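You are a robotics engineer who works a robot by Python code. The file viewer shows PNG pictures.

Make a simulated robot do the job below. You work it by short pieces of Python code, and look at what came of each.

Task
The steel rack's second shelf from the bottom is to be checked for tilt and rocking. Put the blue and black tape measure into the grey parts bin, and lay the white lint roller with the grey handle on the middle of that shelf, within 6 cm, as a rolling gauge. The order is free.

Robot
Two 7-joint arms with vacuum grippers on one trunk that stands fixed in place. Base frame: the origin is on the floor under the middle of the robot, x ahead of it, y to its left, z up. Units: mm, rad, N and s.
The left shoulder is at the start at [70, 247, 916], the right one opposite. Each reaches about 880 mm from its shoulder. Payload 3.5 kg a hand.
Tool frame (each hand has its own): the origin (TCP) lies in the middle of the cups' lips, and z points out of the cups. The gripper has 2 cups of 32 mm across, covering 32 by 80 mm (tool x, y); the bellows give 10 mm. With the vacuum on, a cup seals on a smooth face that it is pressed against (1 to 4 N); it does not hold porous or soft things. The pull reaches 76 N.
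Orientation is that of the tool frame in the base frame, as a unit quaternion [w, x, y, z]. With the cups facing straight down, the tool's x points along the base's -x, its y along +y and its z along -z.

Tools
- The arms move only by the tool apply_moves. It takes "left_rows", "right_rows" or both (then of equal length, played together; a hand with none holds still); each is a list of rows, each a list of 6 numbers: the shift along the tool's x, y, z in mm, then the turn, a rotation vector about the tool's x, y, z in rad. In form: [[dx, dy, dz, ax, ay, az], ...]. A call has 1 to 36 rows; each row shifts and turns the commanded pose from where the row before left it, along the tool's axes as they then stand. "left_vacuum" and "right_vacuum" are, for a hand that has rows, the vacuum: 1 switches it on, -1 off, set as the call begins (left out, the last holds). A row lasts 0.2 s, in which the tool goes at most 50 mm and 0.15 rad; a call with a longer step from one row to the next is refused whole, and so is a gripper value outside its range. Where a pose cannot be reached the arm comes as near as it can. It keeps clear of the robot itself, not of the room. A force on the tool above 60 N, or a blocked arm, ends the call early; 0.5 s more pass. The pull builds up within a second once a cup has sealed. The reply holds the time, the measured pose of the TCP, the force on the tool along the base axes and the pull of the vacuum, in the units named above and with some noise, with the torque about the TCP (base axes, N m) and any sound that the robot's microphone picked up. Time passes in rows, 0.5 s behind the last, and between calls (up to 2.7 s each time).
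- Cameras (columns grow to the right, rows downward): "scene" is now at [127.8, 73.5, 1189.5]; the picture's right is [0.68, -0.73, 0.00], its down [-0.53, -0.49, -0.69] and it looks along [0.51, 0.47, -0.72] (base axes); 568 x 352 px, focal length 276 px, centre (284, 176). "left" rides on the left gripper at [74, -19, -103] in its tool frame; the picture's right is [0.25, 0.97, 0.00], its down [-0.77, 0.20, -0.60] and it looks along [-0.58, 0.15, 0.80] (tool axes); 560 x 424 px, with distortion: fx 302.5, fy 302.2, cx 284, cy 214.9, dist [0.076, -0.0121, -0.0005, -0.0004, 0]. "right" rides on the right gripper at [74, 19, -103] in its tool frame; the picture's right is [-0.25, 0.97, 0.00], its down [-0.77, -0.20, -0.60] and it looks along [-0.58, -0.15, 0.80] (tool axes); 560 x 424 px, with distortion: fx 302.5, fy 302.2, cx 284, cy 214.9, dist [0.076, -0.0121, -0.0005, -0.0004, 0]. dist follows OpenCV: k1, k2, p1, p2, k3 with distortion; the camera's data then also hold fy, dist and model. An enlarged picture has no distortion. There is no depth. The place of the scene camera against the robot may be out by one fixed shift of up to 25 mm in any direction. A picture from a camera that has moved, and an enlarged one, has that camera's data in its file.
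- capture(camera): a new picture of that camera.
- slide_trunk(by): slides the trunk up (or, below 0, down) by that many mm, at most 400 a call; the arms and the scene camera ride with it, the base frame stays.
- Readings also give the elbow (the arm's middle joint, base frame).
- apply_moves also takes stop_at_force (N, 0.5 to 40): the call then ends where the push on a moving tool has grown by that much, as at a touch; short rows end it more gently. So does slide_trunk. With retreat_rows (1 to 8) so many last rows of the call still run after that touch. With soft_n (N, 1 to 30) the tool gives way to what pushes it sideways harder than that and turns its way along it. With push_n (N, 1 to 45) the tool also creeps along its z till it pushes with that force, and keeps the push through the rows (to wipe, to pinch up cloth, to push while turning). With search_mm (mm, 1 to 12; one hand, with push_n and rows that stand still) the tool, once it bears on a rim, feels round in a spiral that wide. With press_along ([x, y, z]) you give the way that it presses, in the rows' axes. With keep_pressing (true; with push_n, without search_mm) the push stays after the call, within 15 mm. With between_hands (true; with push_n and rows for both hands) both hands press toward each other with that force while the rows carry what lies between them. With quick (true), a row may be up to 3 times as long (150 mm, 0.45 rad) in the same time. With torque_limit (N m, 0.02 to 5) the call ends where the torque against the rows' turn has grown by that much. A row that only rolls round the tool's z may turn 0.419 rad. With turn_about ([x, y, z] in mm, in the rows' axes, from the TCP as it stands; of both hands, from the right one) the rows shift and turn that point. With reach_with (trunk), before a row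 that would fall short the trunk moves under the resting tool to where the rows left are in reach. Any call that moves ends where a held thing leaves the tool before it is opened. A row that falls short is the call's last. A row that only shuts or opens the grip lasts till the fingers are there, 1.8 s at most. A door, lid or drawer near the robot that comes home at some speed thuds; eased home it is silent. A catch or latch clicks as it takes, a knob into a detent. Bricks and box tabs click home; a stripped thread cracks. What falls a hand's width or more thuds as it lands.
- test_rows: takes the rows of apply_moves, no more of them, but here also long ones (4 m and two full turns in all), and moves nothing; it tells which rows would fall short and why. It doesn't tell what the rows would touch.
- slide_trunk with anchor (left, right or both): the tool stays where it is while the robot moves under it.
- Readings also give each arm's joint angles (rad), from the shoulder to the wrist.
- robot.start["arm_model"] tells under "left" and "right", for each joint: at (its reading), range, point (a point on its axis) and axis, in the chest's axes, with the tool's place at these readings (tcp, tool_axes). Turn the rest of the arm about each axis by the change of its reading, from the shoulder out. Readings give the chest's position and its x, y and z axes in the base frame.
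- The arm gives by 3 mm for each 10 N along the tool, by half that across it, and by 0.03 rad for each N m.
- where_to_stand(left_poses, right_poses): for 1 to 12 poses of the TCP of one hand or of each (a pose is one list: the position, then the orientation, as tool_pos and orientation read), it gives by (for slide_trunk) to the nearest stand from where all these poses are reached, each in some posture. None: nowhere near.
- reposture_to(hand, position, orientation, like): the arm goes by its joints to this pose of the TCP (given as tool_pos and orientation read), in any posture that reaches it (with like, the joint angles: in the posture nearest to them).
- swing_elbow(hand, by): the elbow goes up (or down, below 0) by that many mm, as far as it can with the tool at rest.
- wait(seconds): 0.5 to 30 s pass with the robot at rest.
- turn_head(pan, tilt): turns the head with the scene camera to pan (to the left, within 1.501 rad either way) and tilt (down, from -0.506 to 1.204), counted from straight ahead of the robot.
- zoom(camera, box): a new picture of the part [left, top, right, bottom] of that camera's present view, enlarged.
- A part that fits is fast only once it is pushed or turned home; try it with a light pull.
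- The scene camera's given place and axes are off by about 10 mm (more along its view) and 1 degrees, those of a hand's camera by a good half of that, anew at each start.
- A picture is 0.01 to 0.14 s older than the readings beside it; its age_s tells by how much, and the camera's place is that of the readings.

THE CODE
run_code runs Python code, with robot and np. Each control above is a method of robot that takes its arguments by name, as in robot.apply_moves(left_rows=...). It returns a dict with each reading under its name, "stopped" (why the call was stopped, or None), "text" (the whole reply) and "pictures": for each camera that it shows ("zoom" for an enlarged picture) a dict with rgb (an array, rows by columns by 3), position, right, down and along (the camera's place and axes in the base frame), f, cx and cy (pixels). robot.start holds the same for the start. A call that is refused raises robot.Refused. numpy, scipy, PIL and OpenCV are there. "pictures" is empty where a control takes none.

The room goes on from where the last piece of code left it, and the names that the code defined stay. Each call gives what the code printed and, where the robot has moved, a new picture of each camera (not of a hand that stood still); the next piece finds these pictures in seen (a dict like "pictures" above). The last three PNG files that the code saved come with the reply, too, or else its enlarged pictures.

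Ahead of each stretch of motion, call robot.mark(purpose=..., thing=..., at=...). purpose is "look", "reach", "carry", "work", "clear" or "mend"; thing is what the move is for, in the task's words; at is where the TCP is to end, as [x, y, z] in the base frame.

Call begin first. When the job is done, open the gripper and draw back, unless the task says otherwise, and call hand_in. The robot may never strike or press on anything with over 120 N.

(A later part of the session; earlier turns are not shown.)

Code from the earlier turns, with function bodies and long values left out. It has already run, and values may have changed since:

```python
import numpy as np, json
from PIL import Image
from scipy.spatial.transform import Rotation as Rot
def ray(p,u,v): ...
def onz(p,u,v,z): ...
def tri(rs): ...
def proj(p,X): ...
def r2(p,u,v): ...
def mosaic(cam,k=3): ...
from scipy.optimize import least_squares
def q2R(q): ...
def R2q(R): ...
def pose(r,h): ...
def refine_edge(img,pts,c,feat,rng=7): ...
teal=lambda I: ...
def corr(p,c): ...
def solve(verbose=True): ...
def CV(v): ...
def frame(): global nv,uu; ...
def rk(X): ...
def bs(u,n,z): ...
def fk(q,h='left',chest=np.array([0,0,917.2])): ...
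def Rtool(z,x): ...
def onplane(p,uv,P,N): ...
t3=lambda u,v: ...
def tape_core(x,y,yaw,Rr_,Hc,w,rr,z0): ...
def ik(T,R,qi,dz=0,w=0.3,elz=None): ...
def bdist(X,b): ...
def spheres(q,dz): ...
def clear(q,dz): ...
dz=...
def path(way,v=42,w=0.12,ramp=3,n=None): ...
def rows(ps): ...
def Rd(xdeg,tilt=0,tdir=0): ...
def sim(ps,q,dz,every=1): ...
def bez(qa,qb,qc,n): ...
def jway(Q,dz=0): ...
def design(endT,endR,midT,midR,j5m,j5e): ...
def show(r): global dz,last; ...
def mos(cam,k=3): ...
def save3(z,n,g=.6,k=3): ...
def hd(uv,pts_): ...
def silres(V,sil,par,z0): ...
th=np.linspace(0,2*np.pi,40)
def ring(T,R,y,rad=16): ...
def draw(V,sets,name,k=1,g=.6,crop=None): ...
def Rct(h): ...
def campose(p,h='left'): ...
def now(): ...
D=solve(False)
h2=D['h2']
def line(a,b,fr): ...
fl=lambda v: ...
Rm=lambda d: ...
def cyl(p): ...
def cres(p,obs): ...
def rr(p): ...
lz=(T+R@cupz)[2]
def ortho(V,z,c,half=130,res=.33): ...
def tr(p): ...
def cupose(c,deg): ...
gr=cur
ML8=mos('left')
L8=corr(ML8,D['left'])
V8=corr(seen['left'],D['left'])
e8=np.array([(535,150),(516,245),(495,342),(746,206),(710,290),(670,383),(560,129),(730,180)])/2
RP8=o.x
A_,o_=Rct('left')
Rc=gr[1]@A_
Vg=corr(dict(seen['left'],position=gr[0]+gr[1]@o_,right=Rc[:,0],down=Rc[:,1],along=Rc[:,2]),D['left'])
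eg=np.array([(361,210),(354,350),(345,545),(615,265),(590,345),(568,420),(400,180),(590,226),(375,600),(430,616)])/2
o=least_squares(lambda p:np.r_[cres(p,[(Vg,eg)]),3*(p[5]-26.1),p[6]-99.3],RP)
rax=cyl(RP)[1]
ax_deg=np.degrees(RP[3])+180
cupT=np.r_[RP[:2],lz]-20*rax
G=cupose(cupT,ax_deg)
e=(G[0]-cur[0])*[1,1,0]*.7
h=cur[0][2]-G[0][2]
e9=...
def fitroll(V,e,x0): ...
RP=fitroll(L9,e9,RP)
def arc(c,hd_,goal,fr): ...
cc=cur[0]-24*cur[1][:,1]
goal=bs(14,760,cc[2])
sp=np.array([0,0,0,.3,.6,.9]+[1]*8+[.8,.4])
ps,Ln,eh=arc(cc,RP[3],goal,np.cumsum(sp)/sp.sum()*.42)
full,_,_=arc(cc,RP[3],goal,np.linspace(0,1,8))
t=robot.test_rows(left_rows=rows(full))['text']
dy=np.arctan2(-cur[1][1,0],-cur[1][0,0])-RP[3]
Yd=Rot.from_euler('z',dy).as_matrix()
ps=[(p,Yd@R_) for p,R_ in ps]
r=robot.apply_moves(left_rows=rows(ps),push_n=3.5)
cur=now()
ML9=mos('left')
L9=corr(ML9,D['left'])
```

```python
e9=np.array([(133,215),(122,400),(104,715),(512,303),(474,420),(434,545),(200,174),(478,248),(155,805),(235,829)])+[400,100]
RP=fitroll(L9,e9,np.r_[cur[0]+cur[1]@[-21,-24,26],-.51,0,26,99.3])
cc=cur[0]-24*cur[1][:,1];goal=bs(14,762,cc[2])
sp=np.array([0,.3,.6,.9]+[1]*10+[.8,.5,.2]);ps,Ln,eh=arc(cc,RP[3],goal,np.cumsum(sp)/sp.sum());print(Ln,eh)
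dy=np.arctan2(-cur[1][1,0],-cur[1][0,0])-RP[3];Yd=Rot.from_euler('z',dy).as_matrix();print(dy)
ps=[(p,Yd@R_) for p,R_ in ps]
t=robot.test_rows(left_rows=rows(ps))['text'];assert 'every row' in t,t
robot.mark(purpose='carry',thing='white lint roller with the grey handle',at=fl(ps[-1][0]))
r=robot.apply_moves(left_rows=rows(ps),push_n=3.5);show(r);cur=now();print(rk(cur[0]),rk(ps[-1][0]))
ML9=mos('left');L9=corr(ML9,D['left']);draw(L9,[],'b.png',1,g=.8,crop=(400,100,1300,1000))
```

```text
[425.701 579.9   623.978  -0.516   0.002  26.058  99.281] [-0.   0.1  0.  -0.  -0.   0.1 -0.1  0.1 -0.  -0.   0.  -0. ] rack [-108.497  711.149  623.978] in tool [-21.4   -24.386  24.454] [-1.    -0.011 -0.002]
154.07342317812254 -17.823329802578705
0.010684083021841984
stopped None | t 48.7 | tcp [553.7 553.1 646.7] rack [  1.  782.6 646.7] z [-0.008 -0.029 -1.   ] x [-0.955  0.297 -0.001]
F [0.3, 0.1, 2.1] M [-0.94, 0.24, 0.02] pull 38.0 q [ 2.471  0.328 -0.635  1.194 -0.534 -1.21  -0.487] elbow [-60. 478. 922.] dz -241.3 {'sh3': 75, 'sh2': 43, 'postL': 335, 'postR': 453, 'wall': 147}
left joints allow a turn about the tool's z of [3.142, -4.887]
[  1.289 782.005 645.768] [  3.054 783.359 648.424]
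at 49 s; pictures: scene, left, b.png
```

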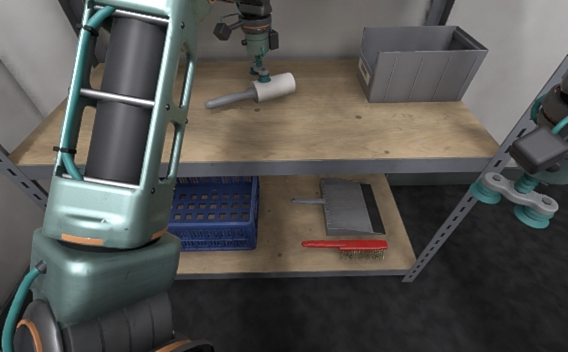

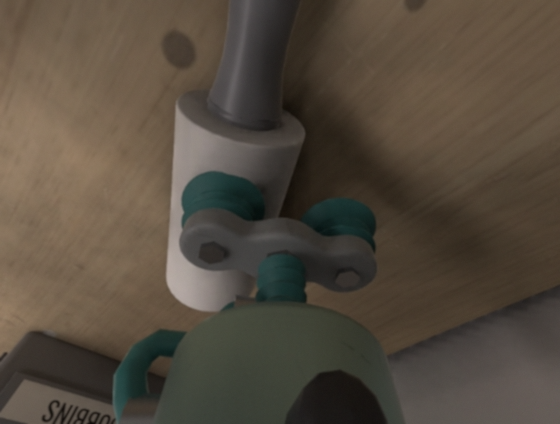

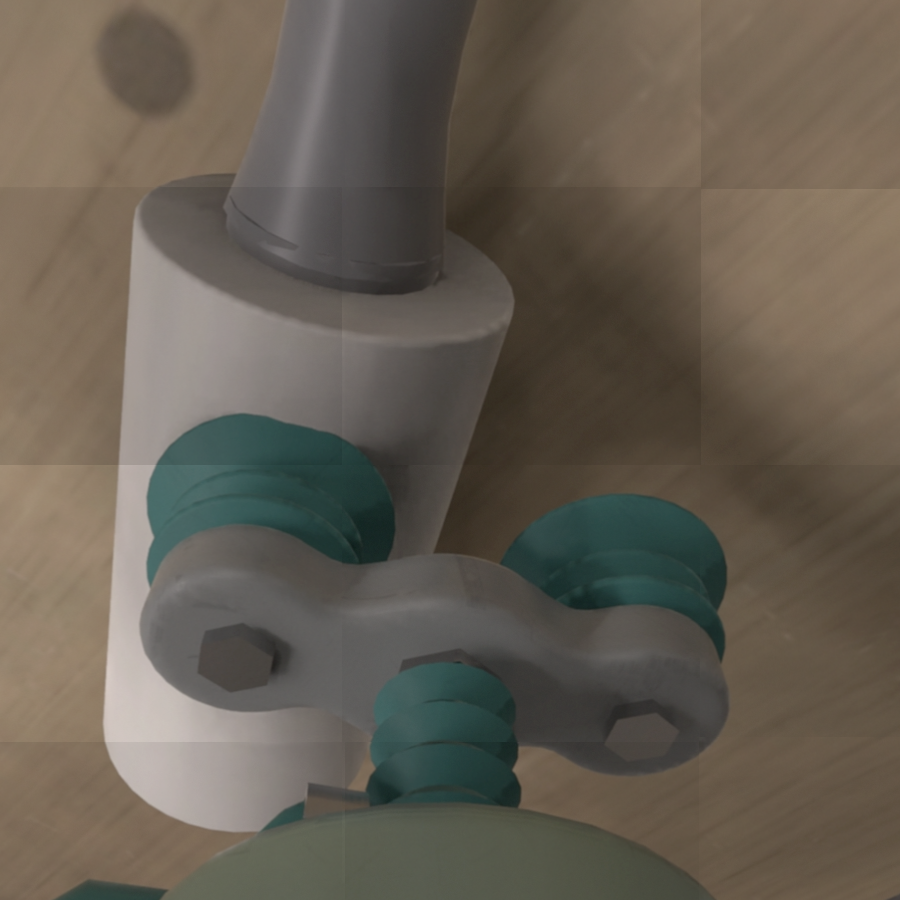

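```python
robot.mark(purpose='clear',thing='white lint roller with the grey handle',at=fl(cur[0]+[0,0,30]))
r=robot.apply_moves(left_rows=[[0]*6]*3,left_vacuum=-1);show(r);cur=now();print(rk(cur[0]))
assert r['left_pull']<2
r=robot.apply_moves(left_rows=[[0,0,-d,0,0,0] for d in(1,1.5,2,3,8,14)]);show(r);cur=now();print(rk(cur[0]))
za=robot.zoom(camera='scene',box=[180,40,340,140])['pictures']['zoom'];save3(za,'a.png',g=.8,k=2)
```

```text
stopped None | t 49.9 | tcp [553.3 553.7 645.1] rack [  0.3 782.8 645.1] z [-0.001 -0.004 -1.   ] x [-0.955  0.297 -0.001]
F [0.4, -0.2, 0.5] M [0.03, 0.0, -0.02] pull 0.0 q [ 2.471  0.3   -0.656  1.216 -0.531 -1.175 -0.496] elbow [-49. 473. 922.] dz -242.2 {'sh3': 75, 'sh2': 43, 'postL': 342, 'postR': 446, 'wall': 151}
left_mean force [-0.29, 0.14, 1.46]
right_mean force [-0.34, -0.06, 0.04]
left joints allow a turn about the tool's z of [3.142, -4.887]
[  2.034 783.696 645.162]
stopped None | t 51.5 | tcp [554.6 553.2 674.4] rack [  1.6 783.3 674.4] z [-0.    -0.002 -1.   ] x [-0.955  0.297 -0.   ]
F [1.0, 0.9, -0.2] M [-0.04, 0.0, -0.01] pull 0.0 q [ 2.503  0.311 -0.641  1.168 -0.527 -1.25  -0.483] elbow [-61. 471. 930.] dz -242.2 {'sh3': 71, 'sh2': 71, 'postL': 336, 'postR': 451, 'wall': 151}
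left joints allow a turn about the tool's z of [3.316, -5.061]
[  0.688 783.996 672.823]
at 51 s; pictures: scene, left, a.png
```

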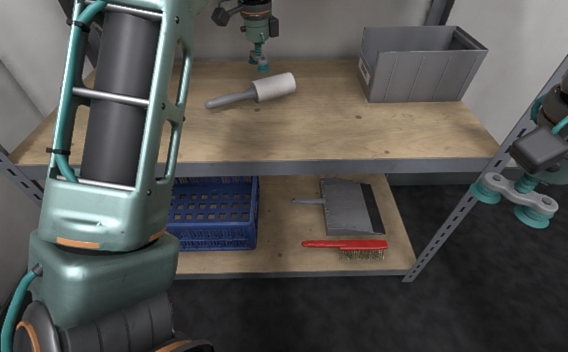

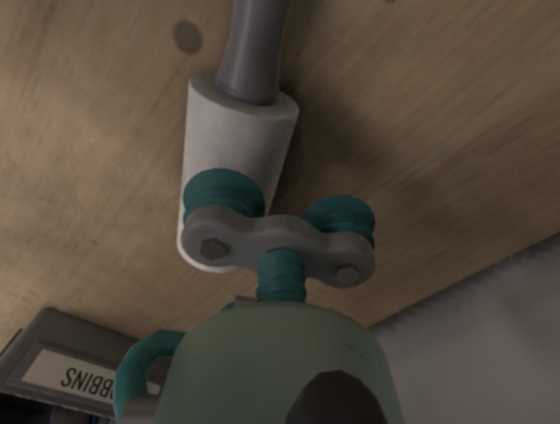

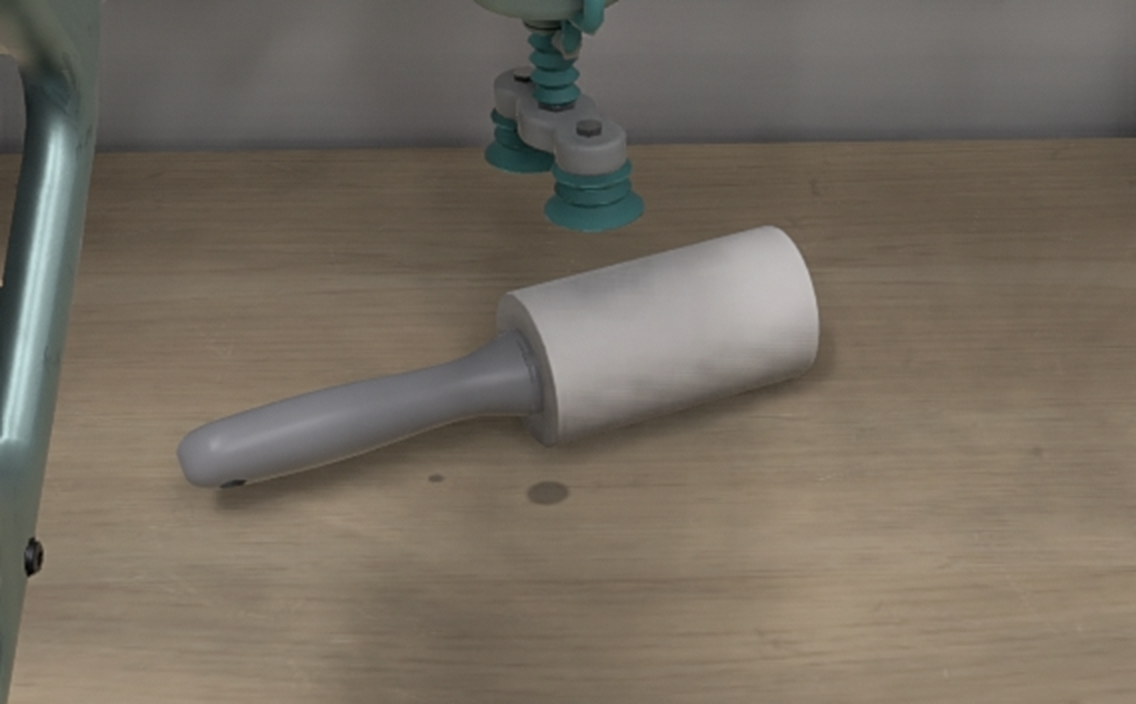

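```python
way=[cur,(bs(-50,725,708),cur[1]),(bs(-170,590,718),cur[1]),(bs(-270,480,725),cur[1])]
ps=path(way);t=robot.test_rows(left_rows=rows(ps))['text'];print(t);assert 'every row' in t
q=np.array(last['left_joint angles']);m=999
for T_,R_ in ps:
    q,_=ik(T_,R_,q,dz,w=3);m=min(m,min(clear(q,dz).values()))
print('clearance',m);assert m>30
robot.mark(purpose='clear',thing='white lint roller with the grey handle',at=fl(ps[-1][0]))
r=robot.apply_moves(left_rows=rows(ps));show(r)
zb=robot.zoom(camera='scene',box=[180,40,340,140])['pictures']['zoom'];ZB=corr(zb,D['scene']+D['vS3'])
mid=bs(1,759.5,h2)
draw(ZB,[(np.array([mid+[0,0,26]]),(255,0,0)),(mid+np.c_[60*np.cos(th),60*np.sin(th),26+0*th],(255,0,0))],'a.png',2,g=.8)
ZA=corr(za,D['scene']+D['vS3'])
ea=np.array([(515,291),(640,259),(765,226),(560,445),(690,406),(805,371),(820,325),(797,250),(497,320)])/2
o=least_squares(lambda p:np.r_[cres(p,[(ZA,ea)]),3*(p[2]-623.5),1000*p[4]],np.r_[bs(32,770,623.5),-.3,0,26,99.3]);print(o.x,np.round(o.fun,1))
ax=cyl(o.x)[1]
for n,d in(('roll centre',0),('balance point',-22),('mid of length',-58)):print(n,np.round(rk(o.x[:3]+d*ax-mid)[:2]))
MSe=mos('scene',2);Image.fromarray(MSe['rgb']).save('b.png')
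```

```text
every row is in reach
clearance 30
Traceback (most recent call last):
  File "code46", line 7, in <module>
    print('clearance',m);assert m>30
                                ^^^^
AssertionError
at 51 s; pictures: scene
```

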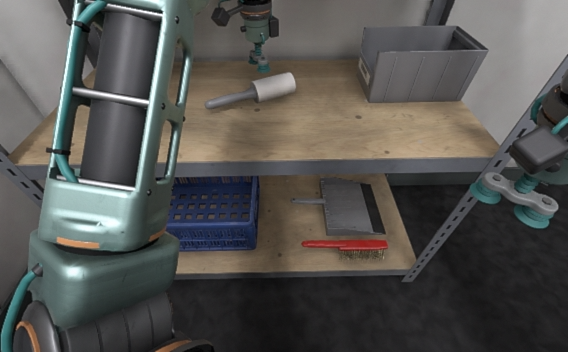

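```python
way=[cur,(bs(-50,725,692),cur[1]),(bs(-170,590,698),cur[1]),(bs(-270,480,700),cur[1])]
ps=path(way);t=robot.test_rows(left_rows=rows(ps))['text'];print(t);assert 'every row' in t
q=np.array(last['left_joint angles']);m=999
for T_,R_ in ps:
    q,_=ik(T_,R_,q,dz,w=3);m=min(m,min(clear(q,dz).values()))
print('clearance',m);assert m>35
robot.mark(purpose='clear',thing='white lint roller with the grey handle',at=fl(ps[-1][0]))
r=robot.apply_moves(left_rows=rows(ps));show(r)
zb=robot.zoom(camera='scene',box=[180,40,340,140])['pictures']['zoom'];ZB=corr(zb,D['scene']+D['vS3'])
mid=bs(1,759.5,h2)
draw(ZB,[(np.array([mid+[0,0,26]]),(255,0,0)),(mid+np.c_[60*np.cos(th),60*np.sin(th),26+0*th],(255,0,0))],'a.png',2,g=.8)
ZA=corr(za,D['scene']+D['vS3'])
ea=np.array([(515,291),(640,259),(765,226),(560,445),(690,406),(805,371),(820,325),(797,250),(497,320)])/2
o=least_squares(lambda p:np.r_[cres(p,[(ZA,ea)]),3*(p[2]-623.5),1000*p[4]],np.r_[bs(32,770,623.5),-.3,0,26,99.3]);print(o.x,np.round(o.fun,1))
ax=cyl(o.x)[1]
for n,d in(('roll centre',0),('balance point',-22),('mid of length',-58)):print(n,np.round(rk(o.x[:3]+d*ax-mid)[:2]))
MSe=mos('scene',3);Image.fromarray(MSe['rgb']).save('b.png')
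```

```text
every row is in reach
clearance 40
stopped None | t 54.4 | tcp [147.  530.8 703.1] rack [-271.   479.5  703.1] z [ 0.002 -0.002 -1.   ] x [-0.955  0.297 -0.002]
F [-0.2, -0.5, -0.3] M [-0.01, 0.02, -0.01] pull 0.0 q [ 2.738 -0.106 -1.792  2.197 -0.749 -1.011 -1.442] elbow [ -22.  316. 1007.] dz -242.2 {'sh3': 105, 'sh2': 105, 'postL': 130, 'postR': 463, 'wall': 455}
left joints allow a turn about the tool's z of [1.571, -4.538]
[569.201 524.052 623.5    -0.3    -0.     25.868  99.464] [ 0.3 -0.1 -0.1  0.1 -0.1 -0.2  0.4 -0.3 -0.   0.  -0. ]
roll centre [32. 14.]
balance point [12.  3.]
mid of length [-20. -13.]
at 54 s; pictures: scene, left, a.png, b.png
```

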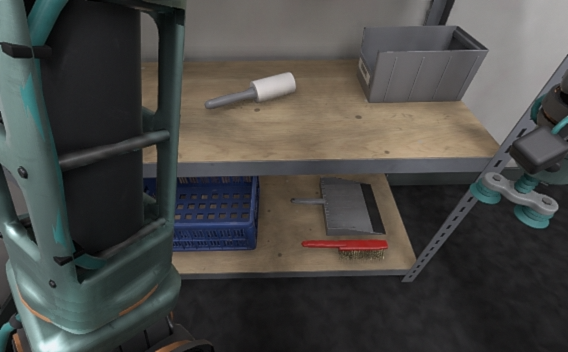

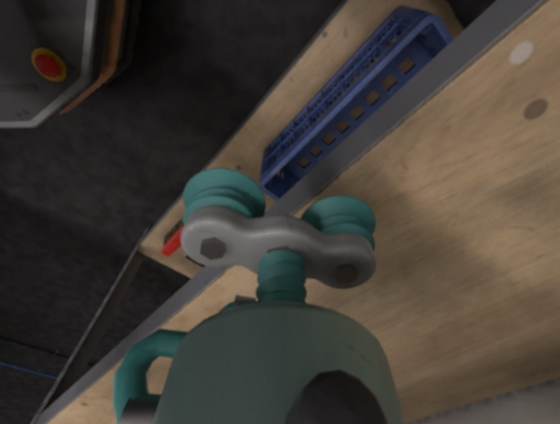

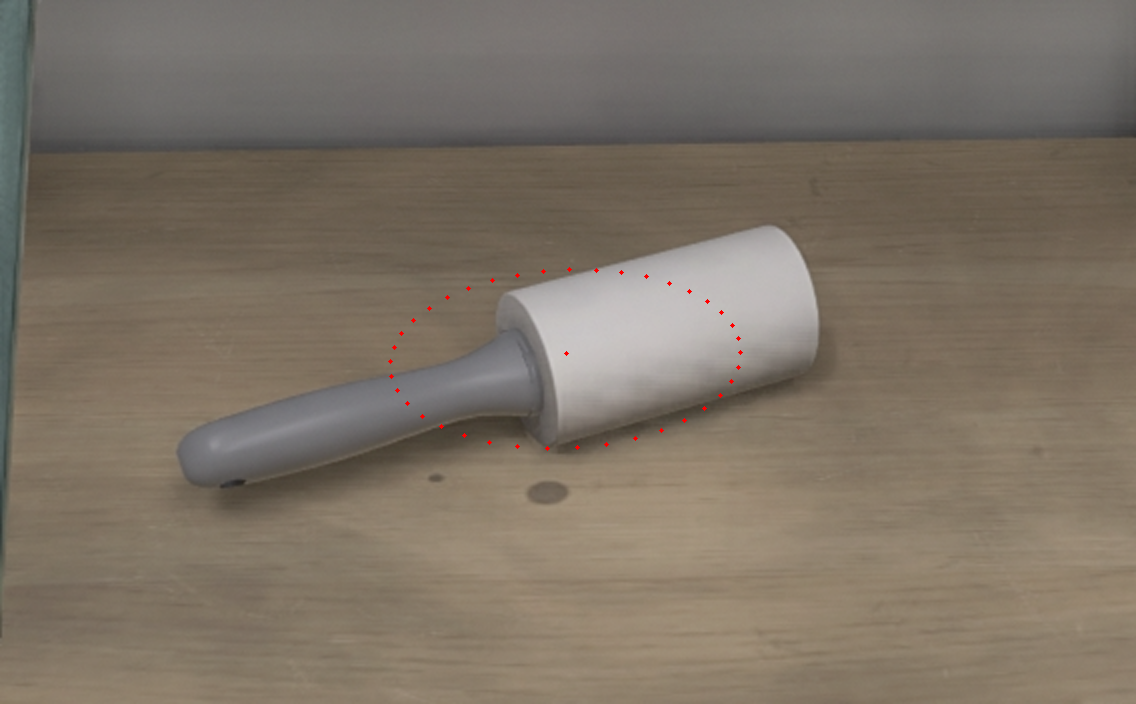

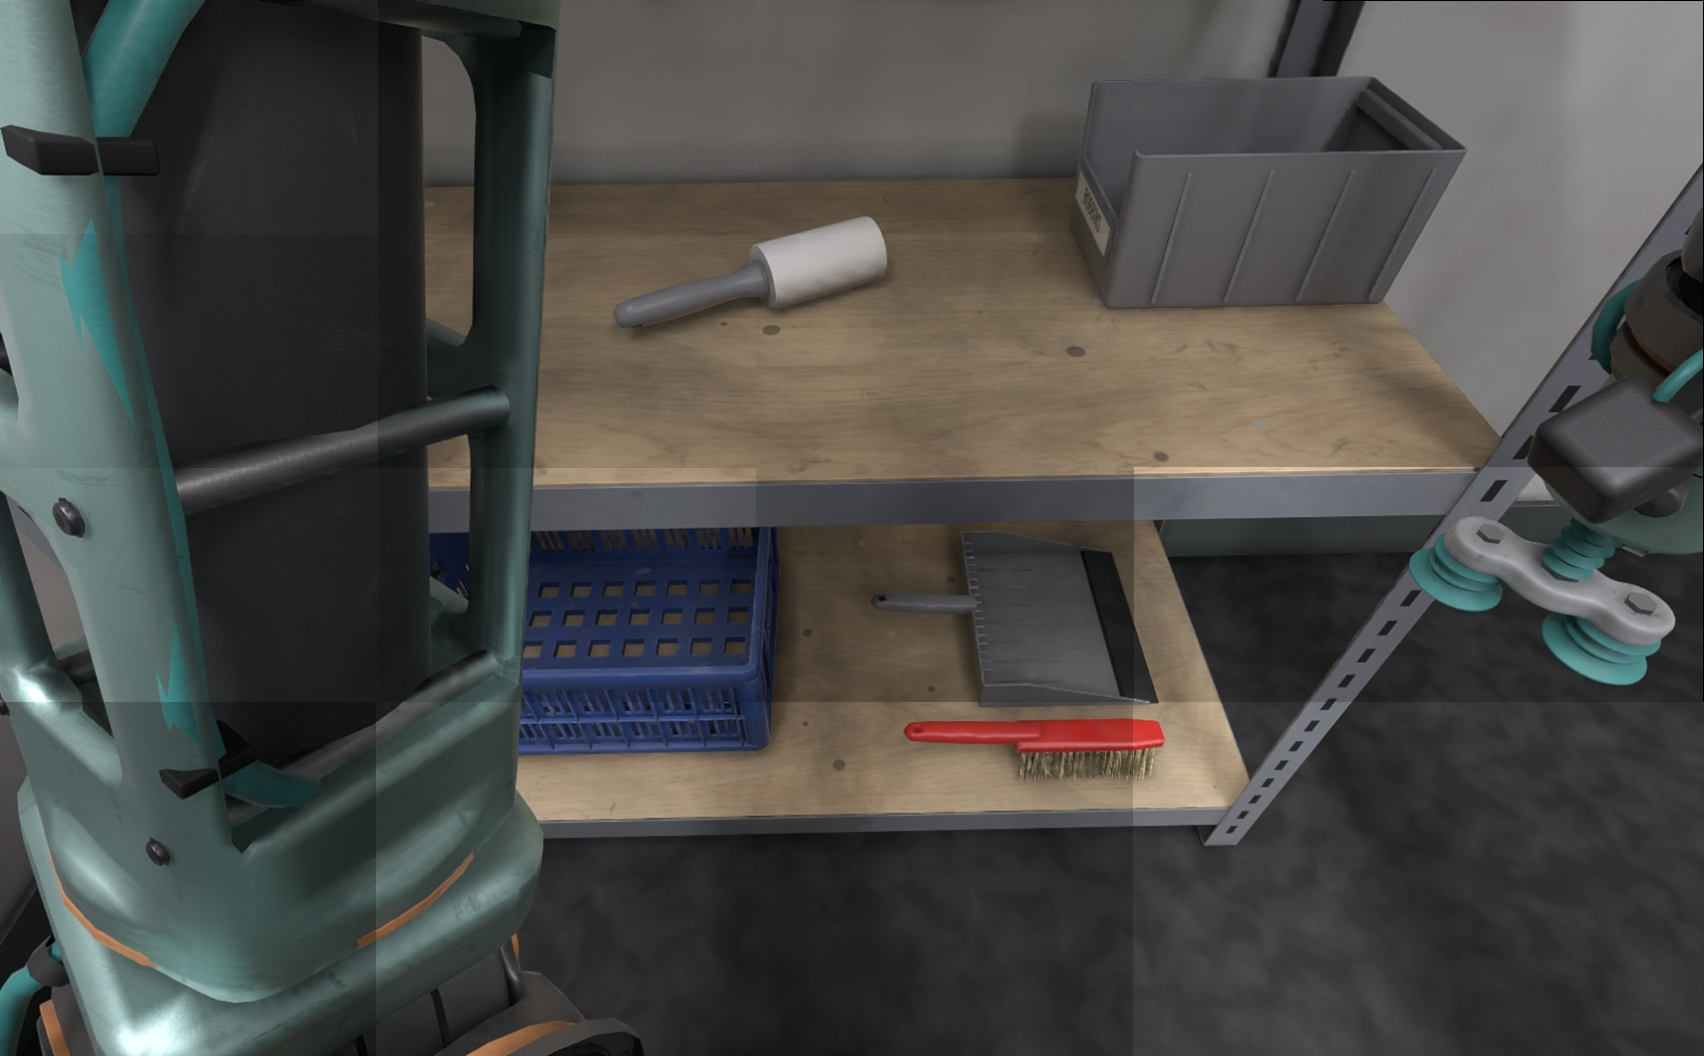

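Request:
hand_in()

```text
Handed in.
```

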